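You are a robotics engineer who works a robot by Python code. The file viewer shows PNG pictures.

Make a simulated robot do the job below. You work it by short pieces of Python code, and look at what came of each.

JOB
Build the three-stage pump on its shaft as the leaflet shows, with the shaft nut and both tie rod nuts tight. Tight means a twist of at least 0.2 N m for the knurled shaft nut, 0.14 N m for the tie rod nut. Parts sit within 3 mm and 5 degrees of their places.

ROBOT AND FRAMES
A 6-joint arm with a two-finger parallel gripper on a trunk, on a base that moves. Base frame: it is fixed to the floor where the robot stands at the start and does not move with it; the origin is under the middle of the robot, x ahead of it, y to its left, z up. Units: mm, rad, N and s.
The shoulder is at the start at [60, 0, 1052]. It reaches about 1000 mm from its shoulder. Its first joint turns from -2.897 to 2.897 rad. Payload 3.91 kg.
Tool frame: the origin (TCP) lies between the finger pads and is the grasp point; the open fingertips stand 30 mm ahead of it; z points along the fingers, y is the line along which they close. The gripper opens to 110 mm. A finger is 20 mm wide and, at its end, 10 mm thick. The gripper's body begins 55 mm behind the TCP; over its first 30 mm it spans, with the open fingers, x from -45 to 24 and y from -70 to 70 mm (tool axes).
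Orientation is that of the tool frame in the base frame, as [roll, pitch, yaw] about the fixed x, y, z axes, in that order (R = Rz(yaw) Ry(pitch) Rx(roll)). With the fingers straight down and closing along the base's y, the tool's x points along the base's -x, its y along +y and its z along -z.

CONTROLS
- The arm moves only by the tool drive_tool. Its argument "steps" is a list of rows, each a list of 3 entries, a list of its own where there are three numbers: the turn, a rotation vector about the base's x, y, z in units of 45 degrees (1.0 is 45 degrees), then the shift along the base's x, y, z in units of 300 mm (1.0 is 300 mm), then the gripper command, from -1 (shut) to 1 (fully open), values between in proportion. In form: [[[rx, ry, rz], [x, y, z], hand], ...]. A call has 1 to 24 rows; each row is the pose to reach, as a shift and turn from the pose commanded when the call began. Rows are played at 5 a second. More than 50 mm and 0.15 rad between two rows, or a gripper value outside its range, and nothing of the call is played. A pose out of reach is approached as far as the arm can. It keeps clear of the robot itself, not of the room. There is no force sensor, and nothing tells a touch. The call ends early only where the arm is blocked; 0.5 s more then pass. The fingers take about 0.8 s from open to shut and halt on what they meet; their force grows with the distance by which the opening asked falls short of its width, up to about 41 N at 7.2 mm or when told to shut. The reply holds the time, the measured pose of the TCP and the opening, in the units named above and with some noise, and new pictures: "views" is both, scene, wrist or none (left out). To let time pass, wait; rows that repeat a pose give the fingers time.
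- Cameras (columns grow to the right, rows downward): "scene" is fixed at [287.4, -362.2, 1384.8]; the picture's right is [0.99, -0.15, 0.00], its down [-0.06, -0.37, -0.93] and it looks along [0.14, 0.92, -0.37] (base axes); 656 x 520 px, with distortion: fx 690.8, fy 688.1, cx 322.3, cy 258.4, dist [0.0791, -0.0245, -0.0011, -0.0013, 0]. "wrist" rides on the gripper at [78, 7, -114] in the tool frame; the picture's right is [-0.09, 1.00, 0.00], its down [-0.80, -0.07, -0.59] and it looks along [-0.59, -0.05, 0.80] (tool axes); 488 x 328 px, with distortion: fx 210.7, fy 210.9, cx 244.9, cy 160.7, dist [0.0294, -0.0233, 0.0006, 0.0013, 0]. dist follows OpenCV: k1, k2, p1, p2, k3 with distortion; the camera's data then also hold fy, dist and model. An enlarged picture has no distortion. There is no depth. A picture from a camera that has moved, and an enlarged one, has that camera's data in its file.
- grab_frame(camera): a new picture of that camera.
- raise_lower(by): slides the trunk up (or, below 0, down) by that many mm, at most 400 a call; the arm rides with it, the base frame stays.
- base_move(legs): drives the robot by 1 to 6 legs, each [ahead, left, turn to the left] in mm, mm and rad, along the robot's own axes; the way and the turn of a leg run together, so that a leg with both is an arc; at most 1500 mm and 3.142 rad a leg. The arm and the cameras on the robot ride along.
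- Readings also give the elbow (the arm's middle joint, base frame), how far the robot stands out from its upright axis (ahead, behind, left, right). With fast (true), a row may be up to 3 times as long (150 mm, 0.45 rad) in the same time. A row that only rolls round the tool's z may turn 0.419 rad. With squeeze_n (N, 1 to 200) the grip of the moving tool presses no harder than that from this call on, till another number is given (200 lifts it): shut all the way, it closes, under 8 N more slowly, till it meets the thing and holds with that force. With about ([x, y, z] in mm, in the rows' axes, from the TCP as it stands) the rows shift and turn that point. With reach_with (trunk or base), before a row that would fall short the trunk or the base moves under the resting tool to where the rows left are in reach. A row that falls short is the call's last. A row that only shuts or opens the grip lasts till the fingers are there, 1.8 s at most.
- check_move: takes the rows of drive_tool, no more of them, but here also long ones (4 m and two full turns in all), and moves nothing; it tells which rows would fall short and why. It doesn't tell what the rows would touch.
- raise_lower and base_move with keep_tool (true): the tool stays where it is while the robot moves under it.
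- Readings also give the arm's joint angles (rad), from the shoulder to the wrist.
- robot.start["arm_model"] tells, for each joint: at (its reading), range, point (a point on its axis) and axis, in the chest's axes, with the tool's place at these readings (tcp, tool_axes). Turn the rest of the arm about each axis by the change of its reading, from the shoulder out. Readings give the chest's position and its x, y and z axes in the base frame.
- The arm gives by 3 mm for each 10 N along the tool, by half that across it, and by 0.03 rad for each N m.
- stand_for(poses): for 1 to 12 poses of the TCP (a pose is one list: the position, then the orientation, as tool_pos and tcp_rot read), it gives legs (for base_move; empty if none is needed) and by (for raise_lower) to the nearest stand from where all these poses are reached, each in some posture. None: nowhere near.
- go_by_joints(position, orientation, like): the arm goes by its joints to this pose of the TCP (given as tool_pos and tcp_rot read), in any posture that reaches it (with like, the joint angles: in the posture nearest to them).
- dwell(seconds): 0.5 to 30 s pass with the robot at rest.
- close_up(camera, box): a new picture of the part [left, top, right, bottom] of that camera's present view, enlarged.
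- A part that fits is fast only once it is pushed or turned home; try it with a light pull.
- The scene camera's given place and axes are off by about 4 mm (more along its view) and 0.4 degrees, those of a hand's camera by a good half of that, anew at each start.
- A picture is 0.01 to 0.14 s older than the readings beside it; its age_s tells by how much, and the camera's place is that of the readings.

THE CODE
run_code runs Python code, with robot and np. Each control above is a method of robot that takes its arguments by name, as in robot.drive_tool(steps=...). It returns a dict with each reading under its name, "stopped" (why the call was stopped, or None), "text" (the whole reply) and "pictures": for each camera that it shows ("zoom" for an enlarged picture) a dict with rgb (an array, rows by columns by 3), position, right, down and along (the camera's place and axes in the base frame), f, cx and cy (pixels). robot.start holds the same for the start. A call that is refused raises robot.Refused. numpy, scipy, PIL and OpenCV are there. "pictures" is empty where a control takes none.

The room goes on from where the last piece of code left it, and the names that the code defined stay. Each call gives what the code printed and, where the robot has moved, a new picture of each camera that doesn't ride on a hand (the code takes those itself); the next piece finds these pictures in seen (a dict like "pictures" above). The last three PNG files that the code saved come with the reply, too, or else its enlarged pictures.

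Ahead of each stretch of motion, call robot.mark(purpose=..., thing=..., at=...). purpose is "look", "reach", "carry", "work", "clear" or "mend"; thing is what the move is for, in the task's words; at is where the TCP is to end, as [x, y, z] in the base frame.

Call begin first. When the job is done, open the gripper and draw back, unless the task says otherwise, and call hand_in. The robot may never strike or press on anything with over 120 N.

Request:
begin()

```text
The code runs in /workdir/runs/start0.
clock: 0.0
tool_pos: [384.6, 48.6, 1234.9]
tcp_rot: [3.141, -0.001, 3.141]
grip_width: 110.0
joint angles: [-0.351, 0.026, 0.0, 1.534, 0.0, 1.581, 0.351]
elbow: [21.8, -11.3, 1485.0]
trunk travel left (down, up): [-467.0, 73.0]
robot x, y, heading: [0.1, 1.2, 0.001]
stands out: [431.0, 280.0, 280.0, 280.0]
chest position: [1.1, -0.8, 1055.0]
chest axes: [[1.0, 0.0, -0.0001], [0.0, 1.0, -0.0002], [0.0001, 0.0002, 1.0]]
at 0 s; pictures: scene
```

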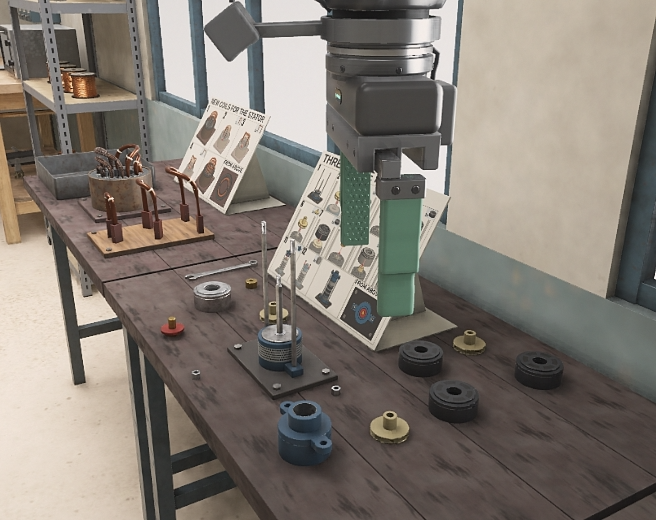

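```python
import numpy as np, cv2
from PIL import Image
print({k:(v if k!='pictures' else list(v.keys())) for k,v in robot.start.items()})
def save(p,name,scale=1):
    im=Image.fromarray(p['rgb'].astype(np.uint8))
    if scale!=1: im=im.resize((int(im.width*scale),int(im.height*scale)),Image.LANCZOS)
    im.save(name)
r=robot.grab_frame(camera='wrist'); w0=r['pictures']['wrist']
print({k:v for k,v in w0.items() if k!='rgb'})
save(w0,'w0.png',2)
r=robot.close_up(camera='scene',box=[260,140,460,360]); z=r['pictures']['zoom']; print({k:v for k,v in z.items() if k!='rgb'}, z['rgb'].shape)
save(z,'z0.png')
r=robot.close_up(camera='scene',box=[150,210,370,410]); z=r['pictures']['zoom']
save(z,'z1.png')
```

```text
{'stopped': None, 'text': 'clock: 0.0\ntool_pos: [384.6, 48.6, 1234.9]\ntcp_rot: [3.141, -0.001, 3.141]\ngrip_width: 110.0\njoint angles: [-0.351, 0.026, 0.0, 1.534, 0.0, 1.581, 0.351]\nelbow: [21.8, -11.3, 1485.0]\ntrunk travel left (down, up): [-467.0, 73.0]\nrobot x, y, heading: [0.1, 1.2, 0.001]\nstands out: [431.0, 280.0, 280.0, 280.0]\nchest position: [1.1, -0.8, 1055.0]\nchest axes: [[1.0, 0.0, -0.0001], [0.0, 1.0, -0.0002], [0.0001, 0.0002, 1.0]]', 'clock': 0.0, 'tool_pos': [384.6, 48.6, 1234.9], 'tcp_rot': [3.141, -0.001, 3.141], 'grip_width': 110.0, 'joint angles': [-0.351, 0.026, 0.0, 1.534, 0.0, 1.581, 0.351], 'elbow': [21.8, -11.3, 1485.0], 'trunk travel left (down, up)': [-467.0, 73.0], 'robot x, y, heading': [0.1, 1.2, 0.001], 'stands out': [431.0, 280.0, 280.0, 280.0], 'chest position': [1.1, -0.8, 1055.0], 'chest axes': [[1.0, 0.0, -0.0001], [0.0, 1.0, -0.0002], [0.0001, 0.0002, 1.0]], 'pictures': ['scene', 'wrist'], 'arm_model': {'at': [-0.35151, 0.02635, 0.0, 1.53449, 0.0, 1.58074, 0.35168], 'range': [[-2.86234, 2.86234], [-1.46608, 2.05949], [0.0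, 0.0], [0.03491, 2.6529], [-2.86234, 2.86234], [-2.00713, 2.00713], [-3.00197, 3.00197]], 'point': [[59.9, -0.1, -182.9], [59.9, -0.2, -2.9], [63.1, 1.0, 126.1], [23.6, -13.5, 428.3], [132.2, 26.3, 379.5], [384.5, 49.5, 381.9], [384.5, 49.5, 311.9]], 'axis': [[0.0001, 0.0002, -1.0], [-0.3444, 0.9388, 0.0001], [0.0, 0.0, 0.0], [-0.3444, 0.9388, 0.0001], [0.9388, 0.3443, 0.0101], [-0.3444, 0.9388, 0.0], [0.0, 0.0001, -1.0]], 'slides': [False, False, False, False, False, False, False], 'tcp': [384.5, 49.5, 176.9], 'tool_axes': [[-1.0, 0.0001, 0.0], [0.0001, 1.0, 0.0001], [0.0, 0.0001, -1.0]]}}
{'position': array([ 308.7,   54.7, 1348.6]), 'right': array([ 0.0894,  0.996 , -0.0013]), 'down': array([ 0.7999, -0.0711,  0.596 ]), 'along': array([ 0.5935, -0.0543, -0.803 ]), 'f': 210.7, 'cx': 244.9, 'cy': 160.7, 'fy': 210.9, 'dist': array([ 0.0294, -0.0233,  0.0006,  0.0013,  0.    ]), 'model': 'radial', 'age_s': 0.035}
{'position': array([ 287.4, -362.2, 1384.8]), 'right': array([ 0.988 , -0.1547,  0.    ]), 'down': array([-0.0578, -0.369 , -0.9276]), 'along': array([ 0.1435,  0.9165, -0.3735]), 'f': 1632.9, 'cx': 239.1, 'cy': 280.0, 'age_s': 0.063} (521, 656, 3)
at 0 s; pictures: w0.png, z0.png, z1.png
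```

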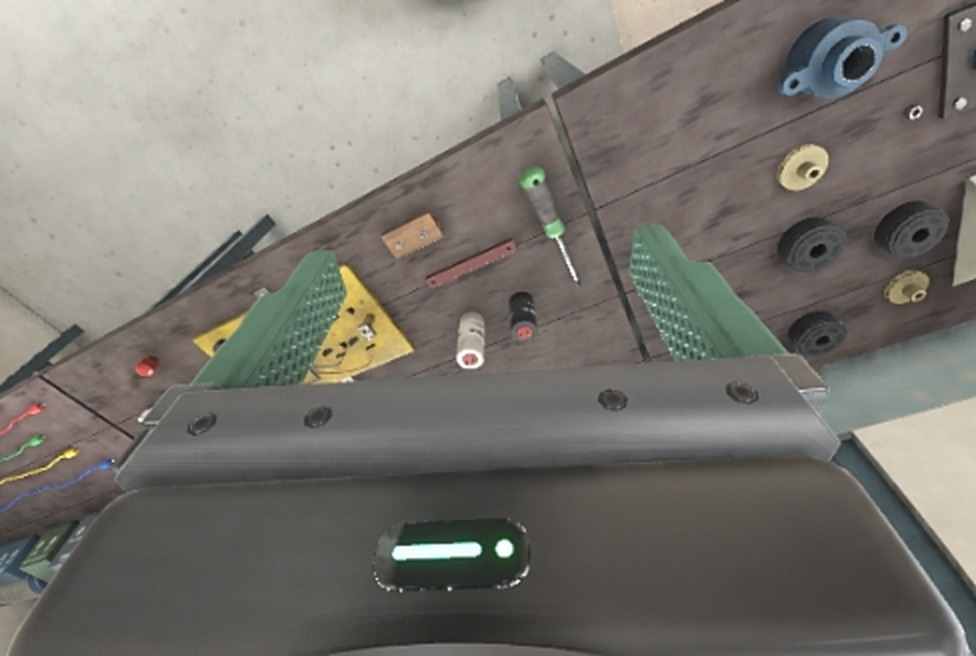

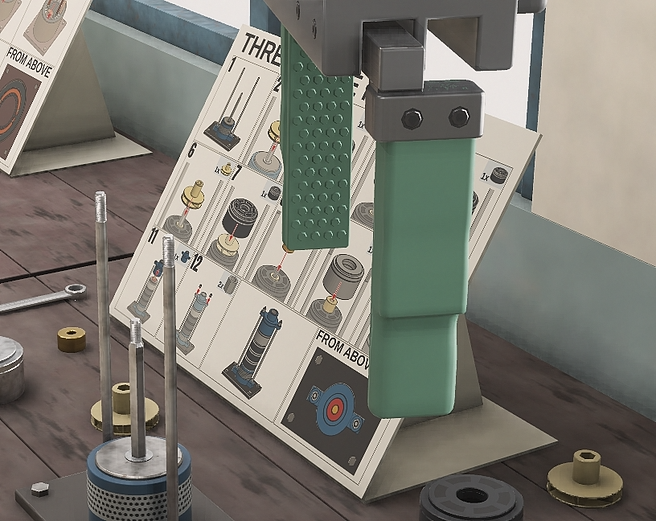

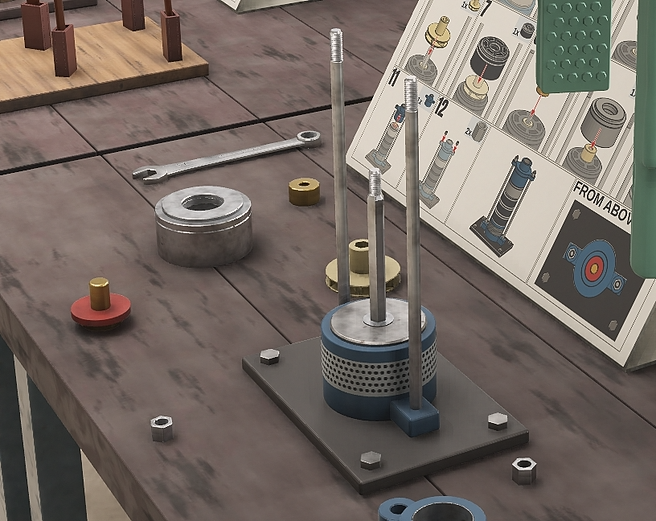

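```python
def zoom(box,name,cam='scene'):
    r=robot.close_up(camera=cam,box=box); z=r['pictures']['zoom']; save(z,name); return z
za=zoom([265,150,375,260],'za.png')
zb=zoom([265,235,395,350],'zb.png')
zc=zoom([380,310,580,450],'zc.png')
```

```text
at 0 s; pictures: za.png, zb.png, zc.png
```

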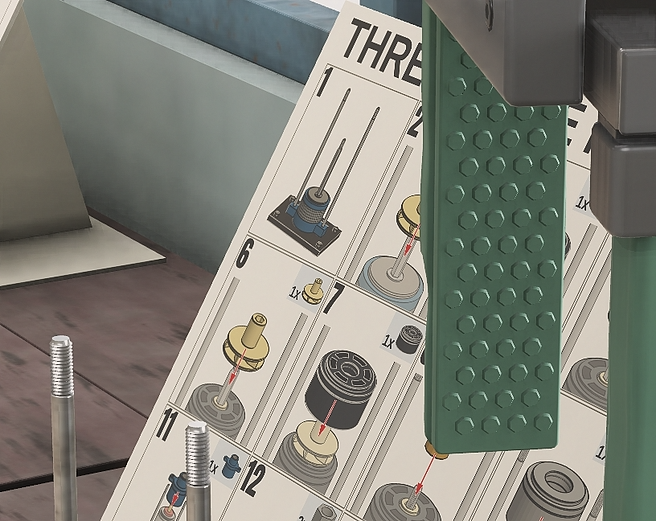

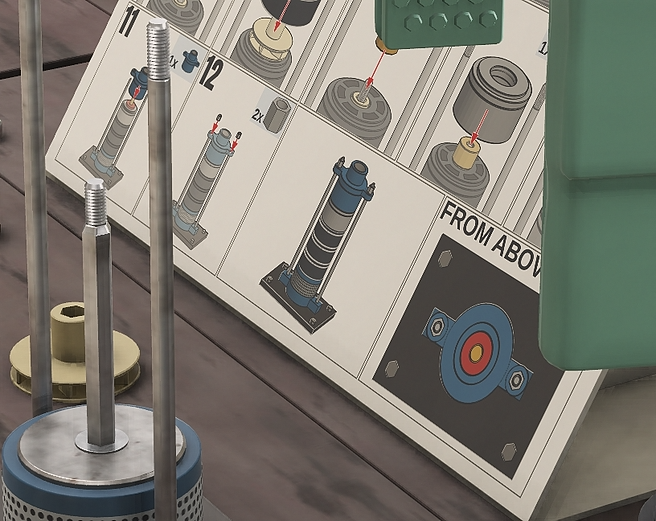

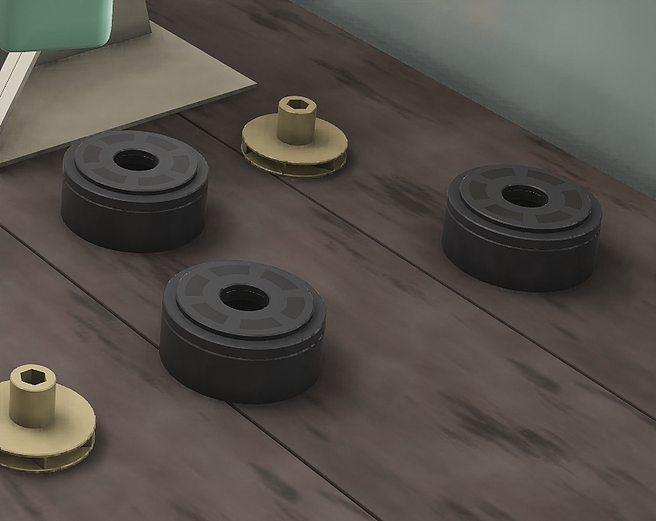

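```python
zd=zoom([265,385,425,475],'zd.png')
ze=zoom([150,255,270,345],'ze.png')
zf=zoom([220,290,350,405],'zf.png')
```

```text
at 0 s; pictures: zd.png, ze.png, zf.png
```

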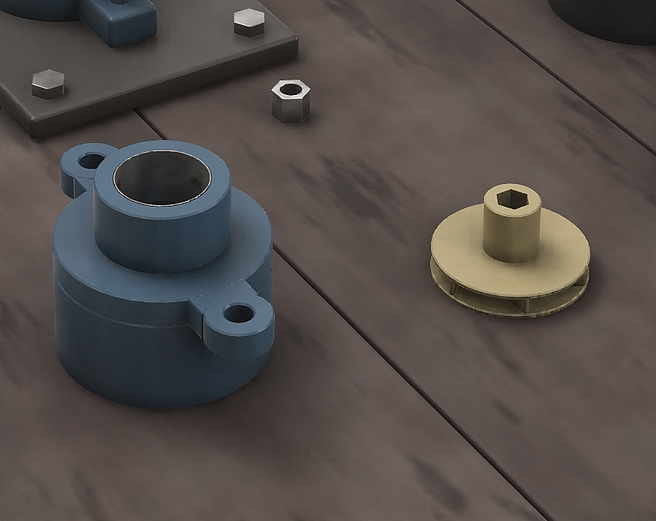

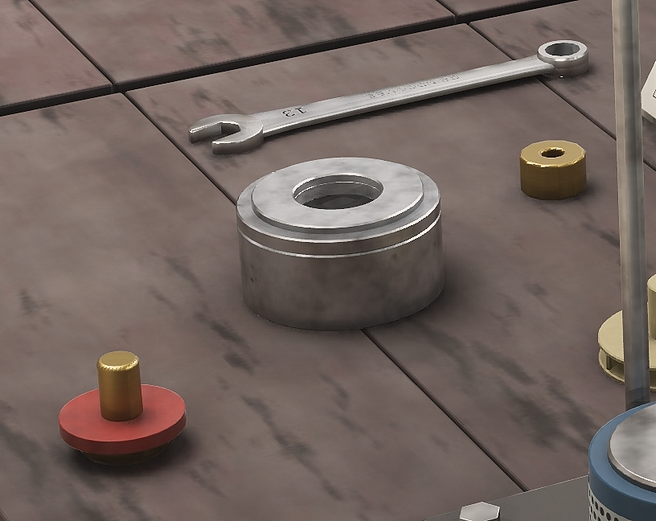

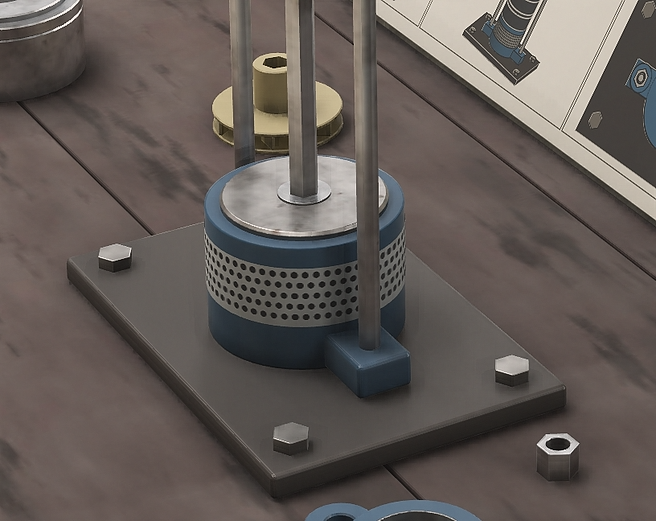

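```python
def ray(p,u,v):
    f=p['f']; fy=p.get('fy',f)
    if 'dist' in p and p['dist'] is not None:
        K=np.array([[f,0,p['cx']],[0,fy,p['cy']],[0,0,1.]])
        x,y=cv2.undistortPoints(np.array([[[u,v]]],float),K,np.array(p['dist'],float)).ravel()
    else:
        x=(u-p['cx'])/f; y=(v-p['cy'])/fy
    d=x*np.array(p['right'])+y*np.array(p['down'])+np.array(p['along'])
    return np.array(p['position'],float), d/np.linalg.norm(d)
def proj(p,X):
    X=np.atleast_2d(np.array(X,float))-np.array(p['position'])
    c=np.stack([X@np.array(p['right']),X@np.array(p['down']),X@np.array(p['along'])],1)
    x=c[:,0]/c[:,2]; y=c[:,1]/c[:,2]
    if 'dist' in p and p['dist'] is not None:
        k1,k2,p1,p2,k3=p['dist']; r2=x*x+y*y; g=1+k1*r2+k2*r2*r2+k3*r2**3
        x,y=x*g+2*p1*x*y+p2*(r2+2*x*x), y*g+p1*(r2+2*y*y)+2*p2*x*y
    return np.stack([p['f']*x+p['cx'],p.get('fy',p['f'])*y+p['cy']],1)
def onz(p,u,v,z):
    o,d=ray(p,u,v); return o+d*(z-o[2])/d[2]
def tri(*obs):
    A=np.zeros((3,3)); b=np.zeros(3); R=[ray(*o) for o in obs]
    for o,d in R:
        M=np.eye(3)-np.outer(d,d); A+=M; b+=M@o
    X=np.linalg.solve(A,b)
    return X,[round(float(np.linalg.norm(np.cross(X-o,d))),2) for o,d in R]
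np.set_printoptions(precision=2,suppress=True,linewidth=160)
wa=zoom([368,0,488,100],'wa.png','wrist')
wb=zoom([368,80,488,185],'wb.png','wrist')
print({k:v for k,v in wa.items() if k!='rgb'},wa['rgb'].shape)
```

```text
{'position': array([ 308.7,   54.7, 1348.6]), 'right': array([ 0.09,  1.  , -0.  ]), 'down': array([ 0.8 , -0.07,  0.6 ]), 'along': array([ 0.59, -0.05, -0.8 ]), 'f': 647.6, 'cx': -325.4, 'cy': 512.2, 'age_s': 0.035} (327, 488, 3)
at 0 s; pictures: wa.png, wb.png
```

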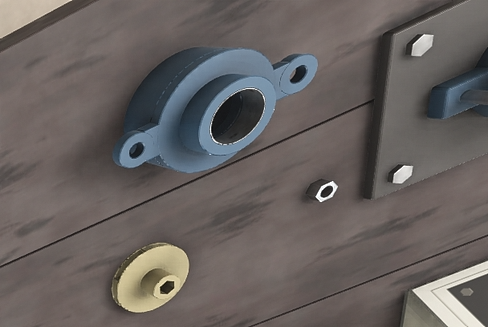

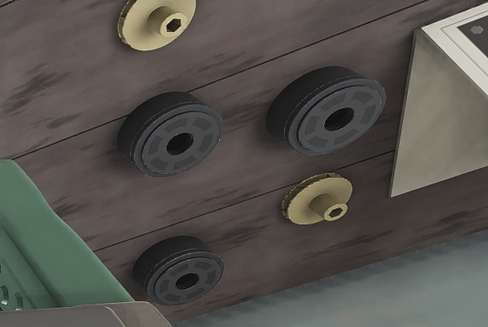

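```python
print('head top',tri((zd,162,178),(wa,238,116)))
print('head ear near',tri((zd,239,313),(wa,136,150)))
print('head ear far',tri((zd,91,160),(wa,298,73)))
print('imp A hub',tri((zd,512,198),(wa,167,287)))
print('nut',tri((zd,290,89),(wa,327,191)))
print('bolt1',tri((zd,47,77),(wa,423,44)))
print('bolt2',tri((zd,248,16),(wa,403,174)))
print('plate corner',tri((zd,30,122),(wa,393,31)),tri((zd,298,38),(wa,371,198)))
print('dif1',tri((zc,243,298),(wb,180,144)))
print('dif2',tri((zc,135,160),(wb,339,119)))
print('dif3',tri((zc,524,196),(wb,186,282)))
print('impB',tri((zc,297,104),(wb,336,212)))
```

```text
head top (array([386.57, 423.12, 845.36]), [0.44, 0.44])
head ear near (array([404.59, 374.11, 825.95]), [0.53, 0.53])
head ear far (array([367.63, 467.79, 824.6 ]), [0.51, 0.51])
imp A hub (array([510.68, 439.79, 813.18]), [0.91, 0.91])
nut (array([453.16, 553.8 , 790.7 ]), [0.99, 0.99])
bolt1 (array([361.23, 568.82, 795.4 ]), [0.53, 0.53])
bolt2 (array([444.73, 601.93, 794.92]), [1.06, 1.06])
plate corner (array([352.66, 550.91, 787.7 ]), [0.25, 0.25]) (array([462.79, 593.42, 788.1 ]), [0.44, 0.44])
dif1 (array([619.6 , 482.21, 815.11]), [2.02, 2.02])
dif2 (array([608.02, 614.27, 813.27]), [1.8, 1.8])
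dif3 (array([782.52, 543.54, 818.42]), [2.47, 2.47])
impB (array([711.4 , 663.11, 811.23]), [2.06, 2.06])
at 0 s; pictures: none, as the robot has not moved
```

```python
s0=robot.grab_frame(camera='scene')['pictures']['scene']
ZT=780
for n,(p,u,v,z) in dict(edge1=(s0,104,284,ZT),edge2=(s0,265,519,ZT),edge0=(s0,20,172,ZT),
  shaftbase=(zf,304,192,850),rodnear=(zf,369,345,805),valve=(ze,119,358,810),bowl=(ze,338,191,820),brassnut=(ze,553,152,796),
  wr1=(ze,225,133,783),wr2=(ze,562,50,785),impC=(zf,269,62,812),nut2=(s0,196,372,791),
  leaf1=(s0,375,350,ZT),leaf2=(s0,267,271,ZT),leaf3=(s0,457,327,ZT),wall=(s0,655,403,ZT),
  pl1=(zf,67,262,788),pl2=(zf,272,478,788),pl3=(zf,566,386,788)).items():
    print(n,onz(p,u,v,z))
print('edge wrist',onz(w0,365,0,ZT),onz(w0,100,157,ZT))
print(robot.start['arm_model'])
```

```text
edge1 [  38.05 1048.58  780.  ]
edge2 [321.71 300.89 780.  ]
edge0 [-353.5  2038.83  780.  ]
shaftbase [373.97 639.85 850.  ]
rodnear [392.84 605.29 805.  ]
valve [191.53 802.16 810.  ]
bowl [265.24 904.82 820.  ]
brassnut [346.2  982.58 796.  ]
wr1 [ 219.95 1051.19  783.  ]
wr2 [ 357.4  1112.91  785.  ]
impC [376.94 828.8  812.  ]
nut2 [235.8  635.78 791.  ]
leaf1 [544.39 679.37 780.  ]
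leaf2 [ 385.62 1066.03  780.  ]
leaf3 [715.78 741.2  780.  ]
wall [928.73 458.31 780.  ]
pl1 [287.89 713.2  788.  ]
pl2 [352.84 551.59 788.  ]
pl3 [462.59 594.43 788.  ]
edge wrist [326.38 309.16 780.  ] [ 671.29 -458.82  780.  ]
{'at': [-0.35151, 0.02635, 0.0, 1.53449, 0.0, 1.58074, 0.35168], 'range': [[-2.86234, 2.86234], [-1.46608, 2.05949], [0.0, 0.0], [0.03491, 2.6529], [-2.86234, 2.86234], [-2.00713, 2.00713], [-3.00197, 3.00197]], 'point': [[59.9, -0.1, -182.9], [59.9, -0.2, -2.9], [63.1, 1.0, 126.1], [23.6, -13.5, 428.3], [132.2, 26.3, 379.5], [384.5, 49.5, 381.9], [384.5, 49.5, 311.9]], 'axis': [[0.0001, 0.0002, -1.0], [-0.3444, 0.9388, 0.0001], [0.0, 0.0, 0.0], [-0.3444, 0.9388, 0.0001], [0.9388, 0.3443, 0.0101], [-0.3444, 0.9388, 0.0], [0.0, 0.0001, -1.0]], 'slides': [False, False, False, False, False, False, False], 'tcp': [384.5, 49.5, 176.9], 'tool_axes': [[-1.0, 0.0001, 0.0], [0.0001, 1.0, 0.0001], [0.0, 0.0001, -1.0]]}
at 0 s; pictures: none, as the robot has not moved
```

```python
zg=zoom([235,215,325,300],'zg.png')
zh=zoom([225,270,335,380],'zh.png')
zi=zoom([190,0,480,230],'zi.png')
```

```text
at 0 s; pictures: zg.png, zh.png, zi.png
```

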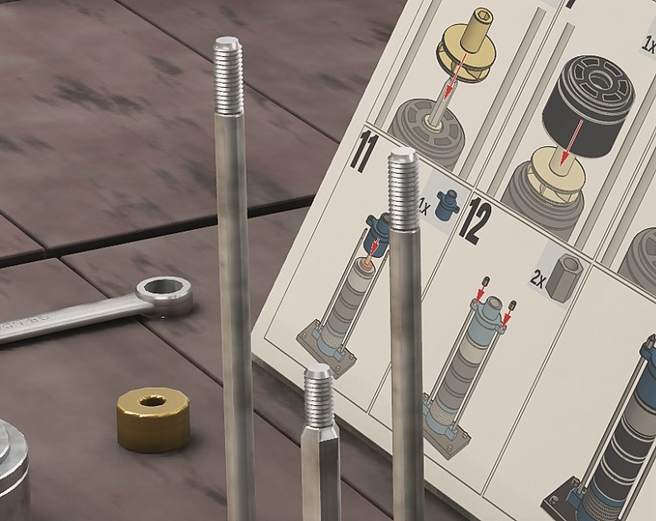

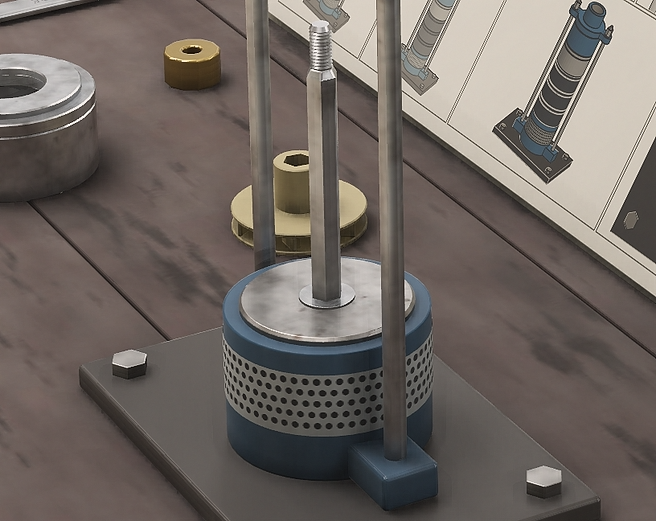

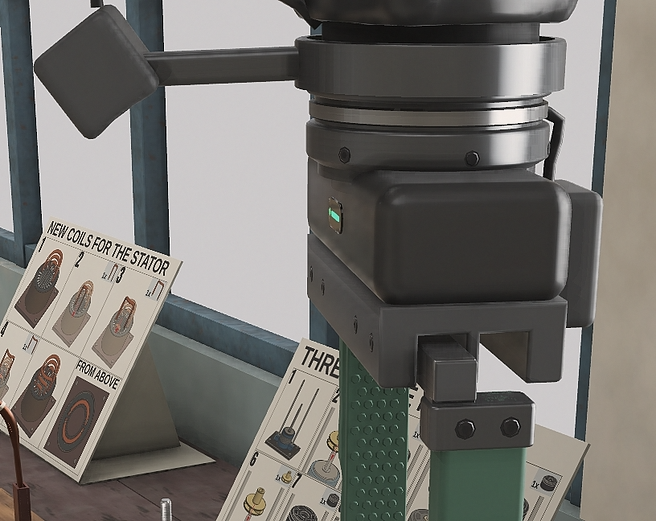

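```python
C=np.array([375.2,653.8]); T=np.array([-0.373,0.928]); N=np.array([0.928,0.373])
def atxy(p,u,v,xy):
    o,d=ray(p,u,v); s=((np.array(xy)-o[:2])@d[:2])/(d[:2]@d[:2]); return o+d*s
def scale(p,X): return ((np.array(X)-p['position'])@p['along'])/p['f']
for n,(p,u,v,xy) in dict(sh_top=(zg,317,368,C),sh_thr_bot=(zg,320,424,C),sh_hex=(zg,320,436,C),collar=(zh,327,295,C),spig=(zh,327,297,C)).items():
    X=atxy(p,u,v,xy); print(n,X,scale(p,X))
print('rod near base',onz(zh,396,455,806), 'ear top z?')
for R in (46,48,50):
  for n,(p,u,v,xy) in dict(rn_top=(zg,402,152,C-R*T),rn_thr=(zg,405,228,C-R*T),rf_top=(zg,227,42,C+R*T),rf_thr=(zg,230,113,C+R*T),rn_base=(zh,396,455,C-R*T)).items():
    X=atxy(p,u,v,xy); print(R,n,X,xy,scale(p,X))
sc=scale(zh,[375,654,835]); print('base dia',(433-223)*sc,'spigot',(416-240)*sc,'collar',(355-299)*sc,'hex',(341-311)*sc,'rod',(408-384)*scale(zh,[393,608,830]))
def part(p,top,wid,bot,name):
    # top: centre of the top face; bot: lowest pixel of the foot rim; wid: px width of the foot
    B=onz(p,bot[0],bot[1],ZT); s=scale(p,B); R=wid*s/2
    o,d=ray(p,*bot); h=d[:2]/np.linalg.norm(d[:2]); c=B[:2]+h*R; s=scale(p,[c[0],c[1],ZT+10]); R=wid*s/2; c=B[:2]+h*R
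    X=atxy(p,top[0],top[1],c); print(name,'c',c,'dia',round(2*R,1),'top',X,'mm/px',round(s,3))
part(zc,(243,298),166,(241,403),'dif1')
part(zc,(135,160),147,(135,252),'dif2')
part(zc,(524,196),159,(521,292),'dif3')
part(zc,(297,104),107,(294,177),'impB')
part(zd,(512,198),160,(509,318),'impA')
part(zf,(269,62),131,(277,154),'impC')
part(zd,(162,178),219,(164,408),'head')
part(ze,(338,191),204,(343,330),'bowl')
part(ze,(553,152),66,(553,199),'brassnut')
part(ze,(119,358),95,(123,467),'valve')
part(zd,(290,89),39,(291,123),'nut1')
# gripper outline, in the plane y=48.6 (tool y=0)
def ony(p,u,v,y):
    o,d=ray(p,u,v); return o+d*(y-o[1])/d[1]
tcp=np.array([384.6,48.6,1234.9])
for n,(u,v,y) in dict(camL=(33,68,48),camT=(104,5,48),camB=(90,138,48),camR=(160,78,48),ringL=(297,60,48),ringR=(565,60,48),ring2L=(307,140,48),ring2R=(553,140,48),bodyR=(603,200,20),bodyR2=(595,325,20),railL=(385,385,-10),railR=(562,380,-10),housL=(380,190,-10),housR=(565,190,-10),jawL=(425,448,-26),jawR=(535,445,-26)).items():
    X=ony(zi,u,v,y)-tcp; print(n,'tool x %.0f z %.0f'%(-X[0],-X[2]))
```

```text
sh_top [375.03 653.81 946.24] 0.2628021067842356
sh_thr_bot [375.44 653.78 930.12] 0.2642368860024732
sh_hex [375.36 653.79 926.65] 0.26454334302690263
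collar [375.28 653.79 842.74] 0.35097964508866664
spig [375.27 653.79 841.95] 0.3510696771816536
rod near base [393.16 603.71 806.  ] ear top z?
46 rn_top [ 393.79  610.96 1021.43] [392.36 611.11] 0.2474569533386715
46 rn_thr [ 394.2   610.91 1001.22] [392.36 611.11] 0.2492518244561184
46 rf_top [ 357.11  696.55 1023.16] [358.04 696.49] 0.264668708549714
46 rf_thr [ 357.27  696.54 1003.19] [358.04 696.49] 0.26644173505466906
46 rn_base [393.95 610.94 801.67] [392.36 611.11] 0.34447010633281483
48 rn_top [ 393.59  609.2  1022.08] [393.1  609.26] 0.24701107056470584
48 rn_thr [ 394.01  609.16 1001.91] [393.1  609.26] 0.24880280988009967
48 rf_top [ 357.23  698.35 1022.55] [357.3  698.34] 0.26511844749153984
48 rf_thr [ 357.39  698.34 1002.54] [357.3  698.34] 0.26689445319154687
48 rn_base [393.76 609.18 802.72] [393.1  609.26] 0.3438494751679196
50 rn_top [ 393.4   607.45 1022.74] [393.85 607.4 ] 0.24656518779074013
50 rn_thr [ 393.82  607.4  1002.61] [393.85 607.4 ] 0.24835379530408097
50 rf_top [ 357.35  700.15 1021.93] [356.55 700.2 ] 0.2655681864333656
50 rf_thr [ 357.51  700.14 1001.89] [356.55 700.2 ] 0.2673471713284247
50 rn_base [393.57 607.43 803.77] [393.85 607.4 ] 0.34322884400302434
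base dia 73.90113356604813 spigot 61.936188131545094 collar 19.706968950946166 hex 10.557304795149733 rod 8.168728274848428
dif1 c [622.92 486.8 ] dia 75.9 top [620.1  487.9  810.22] mm/px 0.457
dif2 c [610.   616.04] dia 74.7 top [607.32 616.92 810.82] mm/px 0.508
dif3 c [790.28 551.34] dia 78.5 top [786.22 553.55 810.4 ] mm/px 0.494
impB c [712.82 665.57] dia 57.2 top [711.1  666.28 808.15] mm/px 0.535
impA c [511.91 444.48] dia 55.9 top [511.17 444.68 809.39] mm/px 0.349
impC c [379.58 834.1 ] dia 55.8 top [377.35 834.26 809.37] mm/px 0.426
head c [386.23 425.58] dia 73.8 top [386.44 425.56 843.64] mm/px 0.337
bowl c [263.68 910.12] dia 74.2 top [265.15 910.14 817.63] mm/px 0.364
brassnut c [345.63 986.99] dia 25.5 top [346.39 986.96 794.08] mm/px 0.386
valve c [190.01 797.35] dia 31.7 top [191.91 797.51 812.3 ] mm/px 0.334
nut1 c [452.72 553.94] dia 14.9 top [452.23 554.03 790.34] mm/px 0.382
camL tool x 99 z -123
camT tool x 81 z -138
camB tool x 86 z -107
camR tool x 68 z -121
ringL tool x 34 z -125
ringR tool x -37 z -124
ring2L tool x 31 z -105
ring2R tool x -35 z -104
bodyR tool x -39 z -93
bodyR2 tool x -40 z -61
railL tool x 22 z -55
railR tool x -22 z -55
housL tool x 24 z -100
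housR tool x -19 z -99
jawL tool x 15 z -45
jawR tool x -11 z -44
at 0 s; pictures: none, as the robot has not moved
```

```python
P0=dict(pump=(375,654),impA=(511,444),impB=(711,665),impC=(378,834),dif1=(620,485),dif2=(608,615),dif3=(785,547),head=(386,425),bowl=(264,910),snut=(346,987),valve=(191,797),nut1=(453,554),nut2=(236,636))
poses=[[x,y,825,np.pi,0,np.pi] for k,(x,y) in P0.items() if k not in('pump','nut1')]+[[375,654,1100,np.pi,0,np.pi]]
r=robot.stand_for(poses=poses); print(r['text'])
for k,p in P0.items(): print(k, round(N@p), round(T@p))
print('edge n',N@[326.4,309.2],N@[38,1048.6],N@[671.3,-458.8],N@[321.7,300.9])
zj=zoom([0,260,260,520],'zj.png')
wc=zoom([0,0,300,200],'wc.png','wrist')
```

```text
legs: [[150.0, 375.0, 0.0]]
by: -200.0
pump 592 467
impA 640 221
impB 908 352
impC 662 633
dif1 756 219
dif2 794 344
dif3 933 215
head 517 250
bowl 584 746
snut 689 787
valve 475 668
nut1 627 345
nut2 456 502
edge n 418.2308 426.3918 451.834 410.7733
at 0 s; pictures: scene, zj.png, wc.png
```

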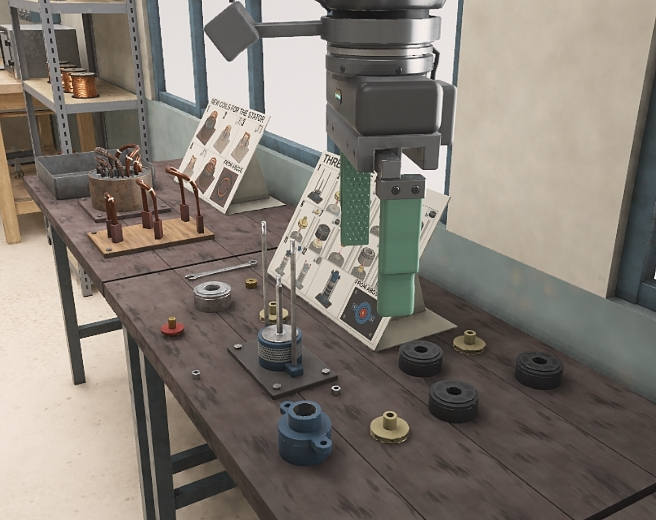

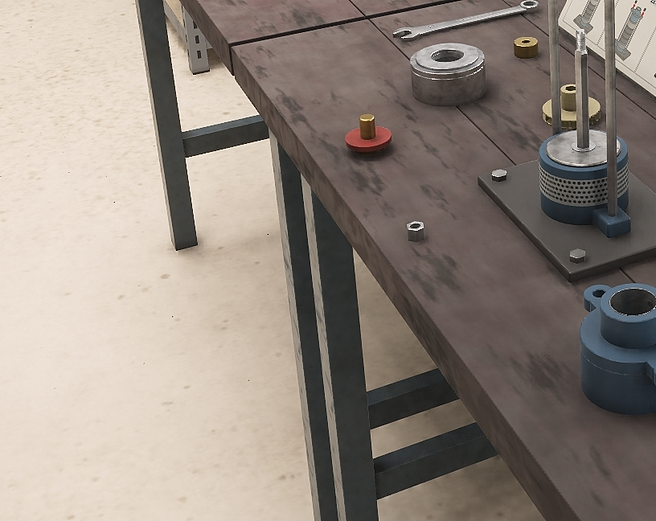

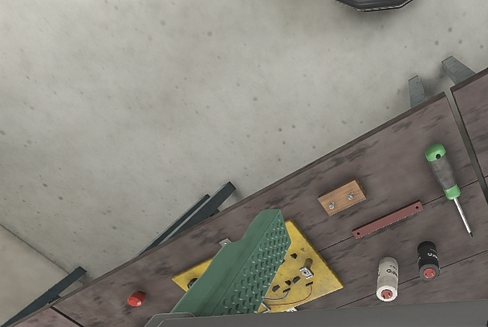

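```python
phi=np.arctan2(N[1],N[0])
pt=98*N+320*T
c,s=np.cos(phi/2),np.sin(phi/2); k=(phi/2)/np.sin(phi/2)
leg=[float(k*(c*pt[0]+s*pt[1])),float(k*(-s*pt[0]+c*pt[1])),float(phi)]
print(pt,leg)
tcp_end=pt+384.6*N+48.6*T
robot.mark(purpose='reach',thing='pump parts on the bench',at=[float(tcp_end[0]),float(tcp_end[1]),1235.0])
r=robot.base_move(legs=[leg]); print(r['text'])
s1=r['pictures']['scene']; print({k:v for k,v in s1.items() if k!='rgb'})
r=robot.grab_frame(camera='wrist'); w1=r['pictures']['wrist']; save(w1,'w1.png',2); print({k:v for k,v in w1.items() if k!='rgb'})
```

```text
[-28.42 333.51] [35.66146633039247, 334.87465111591564, 0.3821773744430931]
clock: 2.5
tool_pos: [311.7, 524.9, 1235.9]
tcp_rot: [-3.14, 0.001, -2.765]
grip_width: 110.0
joint angles: [-0.314, 0.021, 0.0, 1.532, 0.009, 1.585, 0.316]
elbow: [-2.5, 328.9, 1484.7]
trunk travel left (down, up): [-467.0, 73.0]
robot x, y, heading: [-23.6, 334.6, 0.376]
stands out: [430.0, 280.0, 283.0, 280.0]
chest position: [-32.3, 345.0, 1053.7]
chest axes: [[0.9294, 0.369, -0.0001], [-0.369, 0.9294, -0.0105], [-0.0038, 0.0098, 0.9999]]
{'position': array([ 287.4, -362.2, 1384.8]), 'right': array([ 0.99, -0.15,  0.  ]), 'down': array([-0.06, -0.37, -0.93]), 'along': array([ 0.14,  0.92, -0.37]), 'f': 690.8, 'cx': 322.3, 'cy': 258.4, 'fy': 688.1, 'dist': array([ 0.08, -0.02, -0.  , -0.  ,  0.  ]), 'model': 'radial', 'age_s': 0.057}
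{'position': array([ 236.2,  502.5, 1347.9]), 'right': array([-0.29,  0.96, -0.  ]), 'down': array([0.77, 0.23, 0.6 ]), 'along': array([ 0.57,  0.17, -0.8 ]), 'f': 210.7, 'cx': 244.9, 'cy': 160.7, 'fy': 210.9, 'dist': array([ 0.03, -0.02,  0.  ,  0.  ,  0.  ]), 'model': 'radial', 'age_s': 0.029}
at 3 s; pictures: scene, w1.png
```

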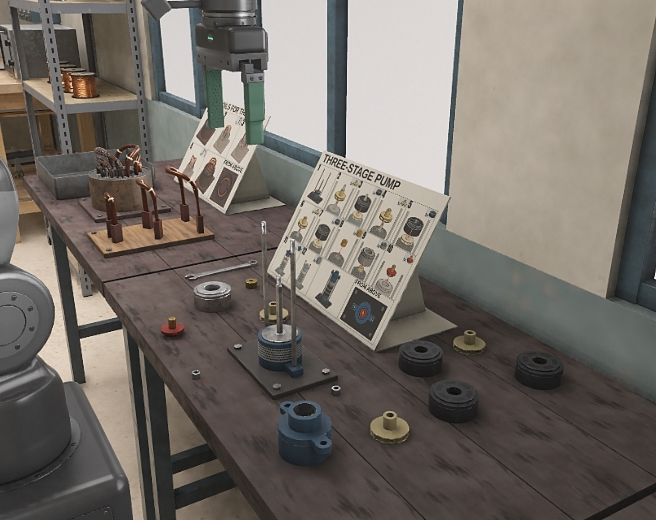

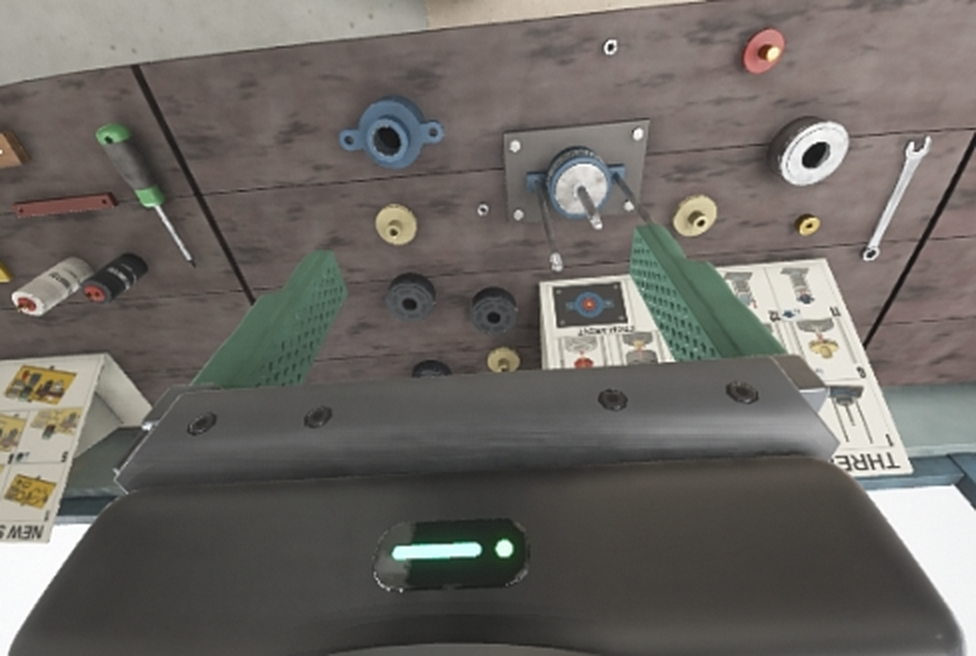

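```python
def rect(boxes):
    # leaflet corners in the scene picture
    cor=[(324.5,151.5),(449.5,196.5),(374.5,349.5),(266.5,271.5)]
    W,H=1500,1060
    out=np.zeros((H,W,3),np.uint8)
    for b in boxes:
        z=robot.close_up(camera='scene',box=b)['pictures']['zoom']
        pts=np.array([proj(z,ray(s1,*c)[0]+1000*ray(s1,*c)[1])[0] for c in cor],np.float32)
        M=cv2.getPerspectiveTransform(pts,np.array([[0,0],[W,0],[W,H],[0,H]],np.float32))
        im=cv2.warpPerspective(z['rgb'].astype(np.uint8),M,(W,H),flags=cv2.INTER_CUBIC)
        m=cv2.warpPerspective(np.ones(z['rgb'].shape[:2],np.uint8),M,(W,H),flags=cv2.INTER_NEAREST)
        m=cv2.erode(m,np.ones((7,7),np.uint8))>0
        out[m]=im[m]
    return out
boxes=[[x,y,x+110,y+87] for x in (262,345) for y in (145,205,268)]
L=rect(boxes); Image.fromarray(L).save('leaf.png')
r=robot.grab_frame(camera='wrist'); print(r['text'])
```

```text
taken
at 3 s; pictures: leaf.png
```

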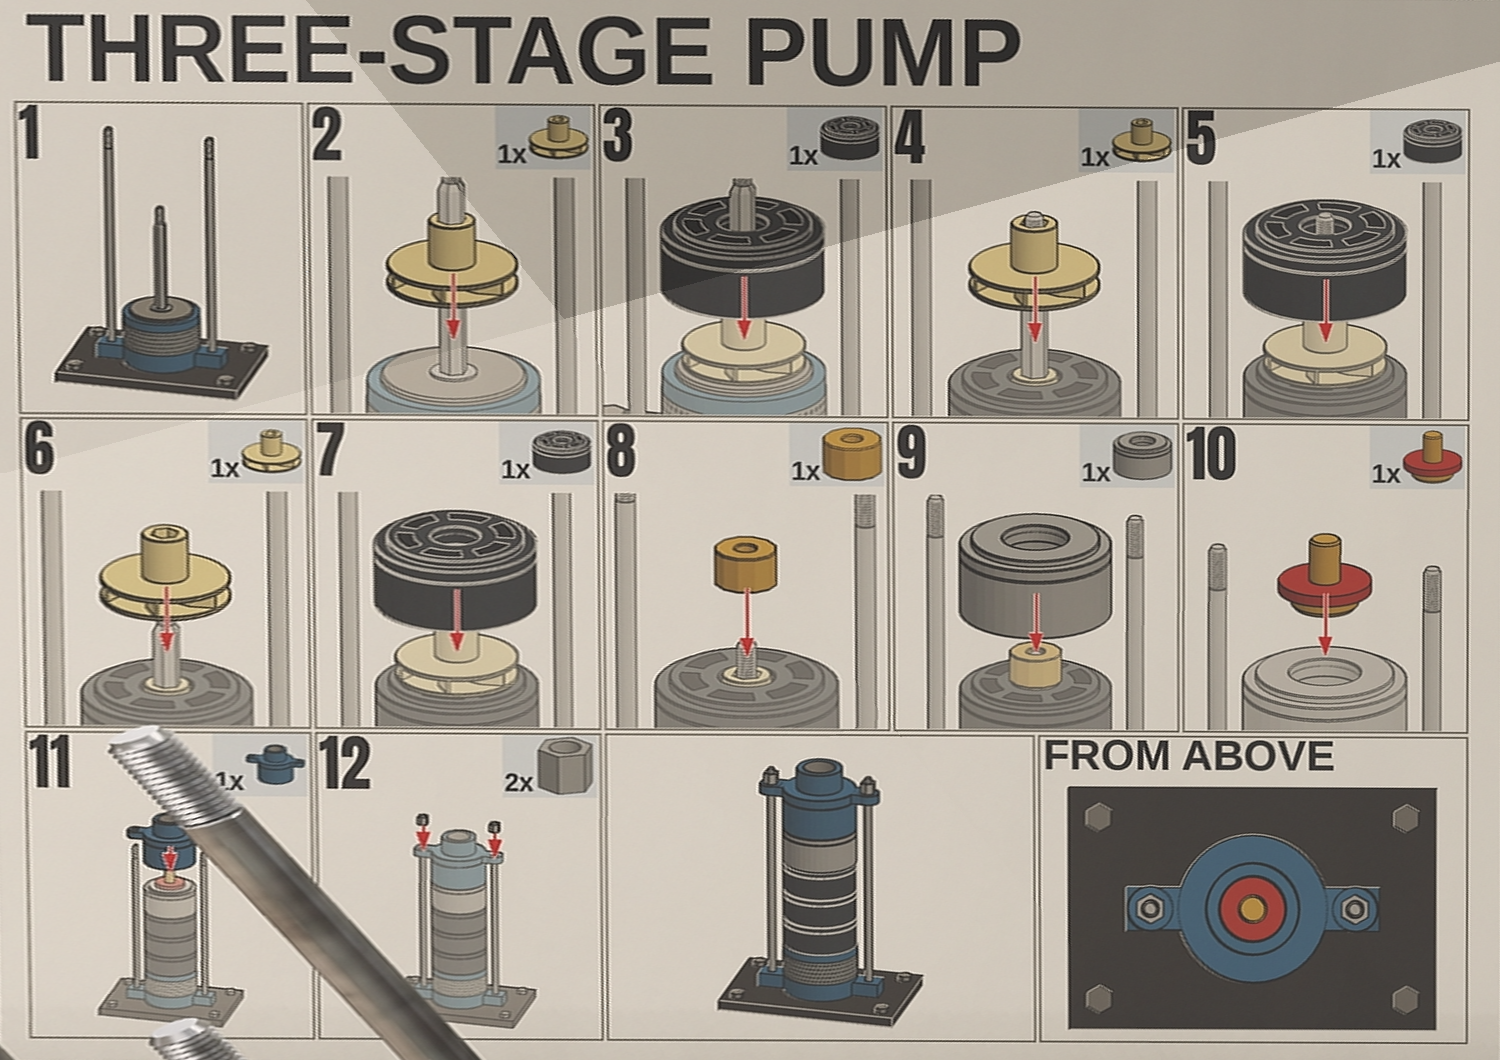

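```python
print(r.keys())
for i in range(5):
    r=robot.grab_frame(camera='wrist'); p=r['pictures']['wrist']
    print(p['position'].tolist(),p['right'].tolist(),p['along'].tolist(),p['age_s'])
w1p=zoom([245,55,330,140],'w1p.png','wrist')
w1a=zoom([160,40,250,130],'w1a.png','wrist')
w1c=zoom([330,50,420,130],'w1c.png','wrist')
print({k:v for k,v in w1p.items() if k!='rgb'})
```

```text
dict_keys(['stopped', 'text', 'taken', 'pictures'])
[236.2, 502.5, 1347.9] [-0.2856, 0.9584, -0.0016] [0.5711, 0.1687, -0.8033] 0.029
[236.2, 502.5, 1347.9] [-0.2856, 0.9584, -0.0016] [0.5711, 0.1687, -0.8033] 0.029
[236.2, 502.5, 1347.9] [-0.2856, 0.9584, -0.0016] [0.5711, 0.1687, -0.8033] 0.029
[236.2, 502.5, 1347.9] [-0.2856, 0.9584, -0.0016] [0.5711, 0.1687, -0.8033] 0.029
[236.2, 502.5, 1347.9] [-0.2856, 0.9584, -0.0016] [0.5711, 0.1687, -0.8033] 0.029
{'position': array([ 236.2,  502.5, 1347.9]), 'right': array([-0.29,  0.96, -0.  ]), 'down': array([0.77, 0.23, 0.6 ]), 'along': array([ 0.57,  0.17, -0.8 ]), 'f': 817.1, 'cx': 79.8, 'cy': 407.4, 'age_s': 0.029}
at 3 s; pictures: w1p.png, w1a.png, w1c.png
```

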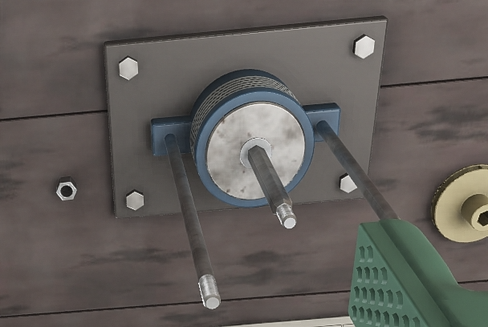

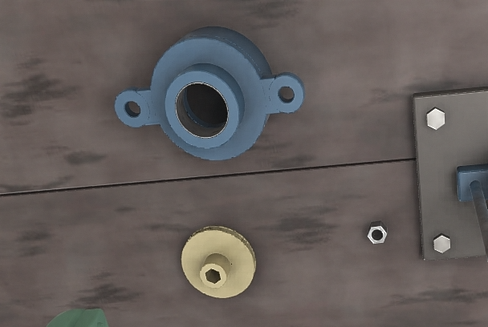

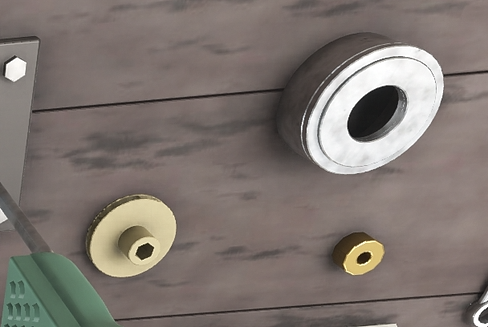

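```python
from PIL import ImageDraw
from scipy.spatial.transform import Rotation as Rot
from scipy.optimize import least_squares
def full(cam): return robot.grab_frame(camera=cam)['pictures'][cam]
def look(cam,X,mag=6,base=None):
    p=base if base is not None else full(cam)
    H,W=p['rgb'].shape[:2]; u,v=proj(p,X)[0]; w,h=W/mag,H/mag
    l=min(max(u-w/2,0),W-w); t=min(max(v-h/2,0),H-h)
    z=robot.close_up(camera=cam,box=[float(l),float(t),float(l+w),float(t+h)])['pictures']['zoom']; z['cam']=cam
    return z
def topview(p,c,z,half,res=600,grid=5):
    # image: x to the right, y up
    g=(np.arange(res)+0.5)/res*2*half-half
    X,Y=np.meshgrid(c[0]+g,c[1]-g)
    uv=proj(p,np.stack([X.ravel(),Y.ravel(),np.full(X.size,z)],1)).astype(np.float32)
    im=cv2.remap(p['rgb'].astype(np.uint8),uv[:,0].reshape(res,res),uv[:,1].reshape(res,res),cv2.INTER_CUBIC)
    im=Image.fromarray(im); d=ImageDraw.Draw(im)
    if grid:
        for k in np.arange(-int(half/grid),int(half/grid)+1):
            q=(k*grid+half)/(2*half)*res
            d.line([q,0,q,8],fill=(255,255,0)); d.line([0,q,8,q],fill=(255,255,0))
        d.line([res/2-6,res/2,res/2+6,res/2],fill=(255,0,0)); d.line([res/2,res/2-6,res/2,res/2+6],fill=(255,0,0))
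    return im
def hcat(ims,name):
    W=sum(i.width for i in ims); H=max(i.height for i in ims); o=Image.new('RGB',(W,H)); x=0
    for i in ims: o.paste(i,(x,0)); x+=i.width
    o.save(name)
def circ(c,R,z,n=72,a0=0):
    a=a0+np.arange(n+1)*2*np.pi/n; return np.stack([c[0]+R*np.cos(a),c[1]+R*np.sin(a),np.full(n+1,z)],1)
def view(p,X=None,hw=None,scale=3,lines=(),gamma=1.0,hh=None):
    im=p['rgb'].astype(np.float32)
    if gamma!=1: im=255*(im/255)**gamma
    H,W=im.shape[:2]
    if X is None: l,t,r_,b=0,0,W,H
    else:
        u,v=proj(p,X)[0]; hh=hh or hw; l,t,r_,b=int(u-hw),int(v-hh),int(u+hw),int(v+hh)
    I=Image.fromarray(im.astype(np.uint8)).crop((l,t,r_,b)); I=I.resize((int(I.width*scale),int(I.height*scale)),Image.BICUBIC); d=ImageDraw.Draw(I)
    cols=[(255,0,0),(0,255,0),(0,255,255),(255,0,255),(255,255,0)]
    for i,Ln in enumerate(lines):
        uv=(proj(p,Ln)-[l,t]+0.5)*scale-0.5
        if len(uv)>12:
            for q in uv[::2]: d.point(tuple(q),fill=cols[i%5]); d.point((q[0]+1,q[1]),fill=cols[i%5])
        elif len(uv)==1: d.ellipse([uv[0,0]-2,uv[0,1]-2,uv[0,0]+2,uv[0,1]+2],outline=cols[i%5])
        else: d.line([tuple(q) for q in uv],fill=cols[i%5])
    d.text((2,2),'l=%d t=%d s=%g'%(l,t,scale),fill=(255,255,0))
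    return I
print('shaft top',tri((zg,317,368),(w1p,290,223)))
print('rod near top',tri((zg,402,152),(w1p,212,302)))
print('impA',tri((zd,512,198),(wa,167,287),(w1a,213,277)))
print('impC',tri((zf,269,62),(w1c,145,251)))
print('bowl',tri((ze,338,191),(w1c,378,113)))
print('snut',tri((ze,553,152),(w1c,364,258)))
print('head',tri((zd,162,178),(wa,238,116),(w1a,202,110)))
print('nut1',tri((zd,290,89),(wa,327,191),(w1a,377,236)))
a1=look('wrist',[511,444,811]); a2=look('scene',[511,444,811])
hcat([topview(a1,(511,444),811,20,500),topview(a2,(511,444),811,20,500)],'a.png')
b1=look('wrist',[375,654,900]); b2=look('scene',[375,654,900])
hcat([view(b1,[375,654,900],90,4)],'b.png'); hcat([view(b2,[375,654,925],70,5,hh=100),view(b2,[375,654,850],70,5,hh=100)],'c.png')
```

```text
shaft top (array([375.55, 658.85, 944.1 ]), [0.09, 0.09])
rod near top (array([ 393.97,  611.57, 1021.26]), [0.13, 0.13])
impA (array([512.29, 444.55, 808.61]), [1.24, 1.62, 0.52])
impC (array([379.11, 842.96, 805.58]), [1.17, 1.17])
bowl (array([263.91, 922.33, 812.06]), [1.04, 1.04])
snut (array([ 346.78, 1001.71,  787.55]), [0.27, 0.27])
head (array([386.36, 424.9 , 843.51]), [0.48, 1.03, 1.05])
nut1 (array([453.63, 556.12, 788.77]), [1.01, 1.13, 0.17])
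at 3 s; pictures: a.png, b.png, c.png
```

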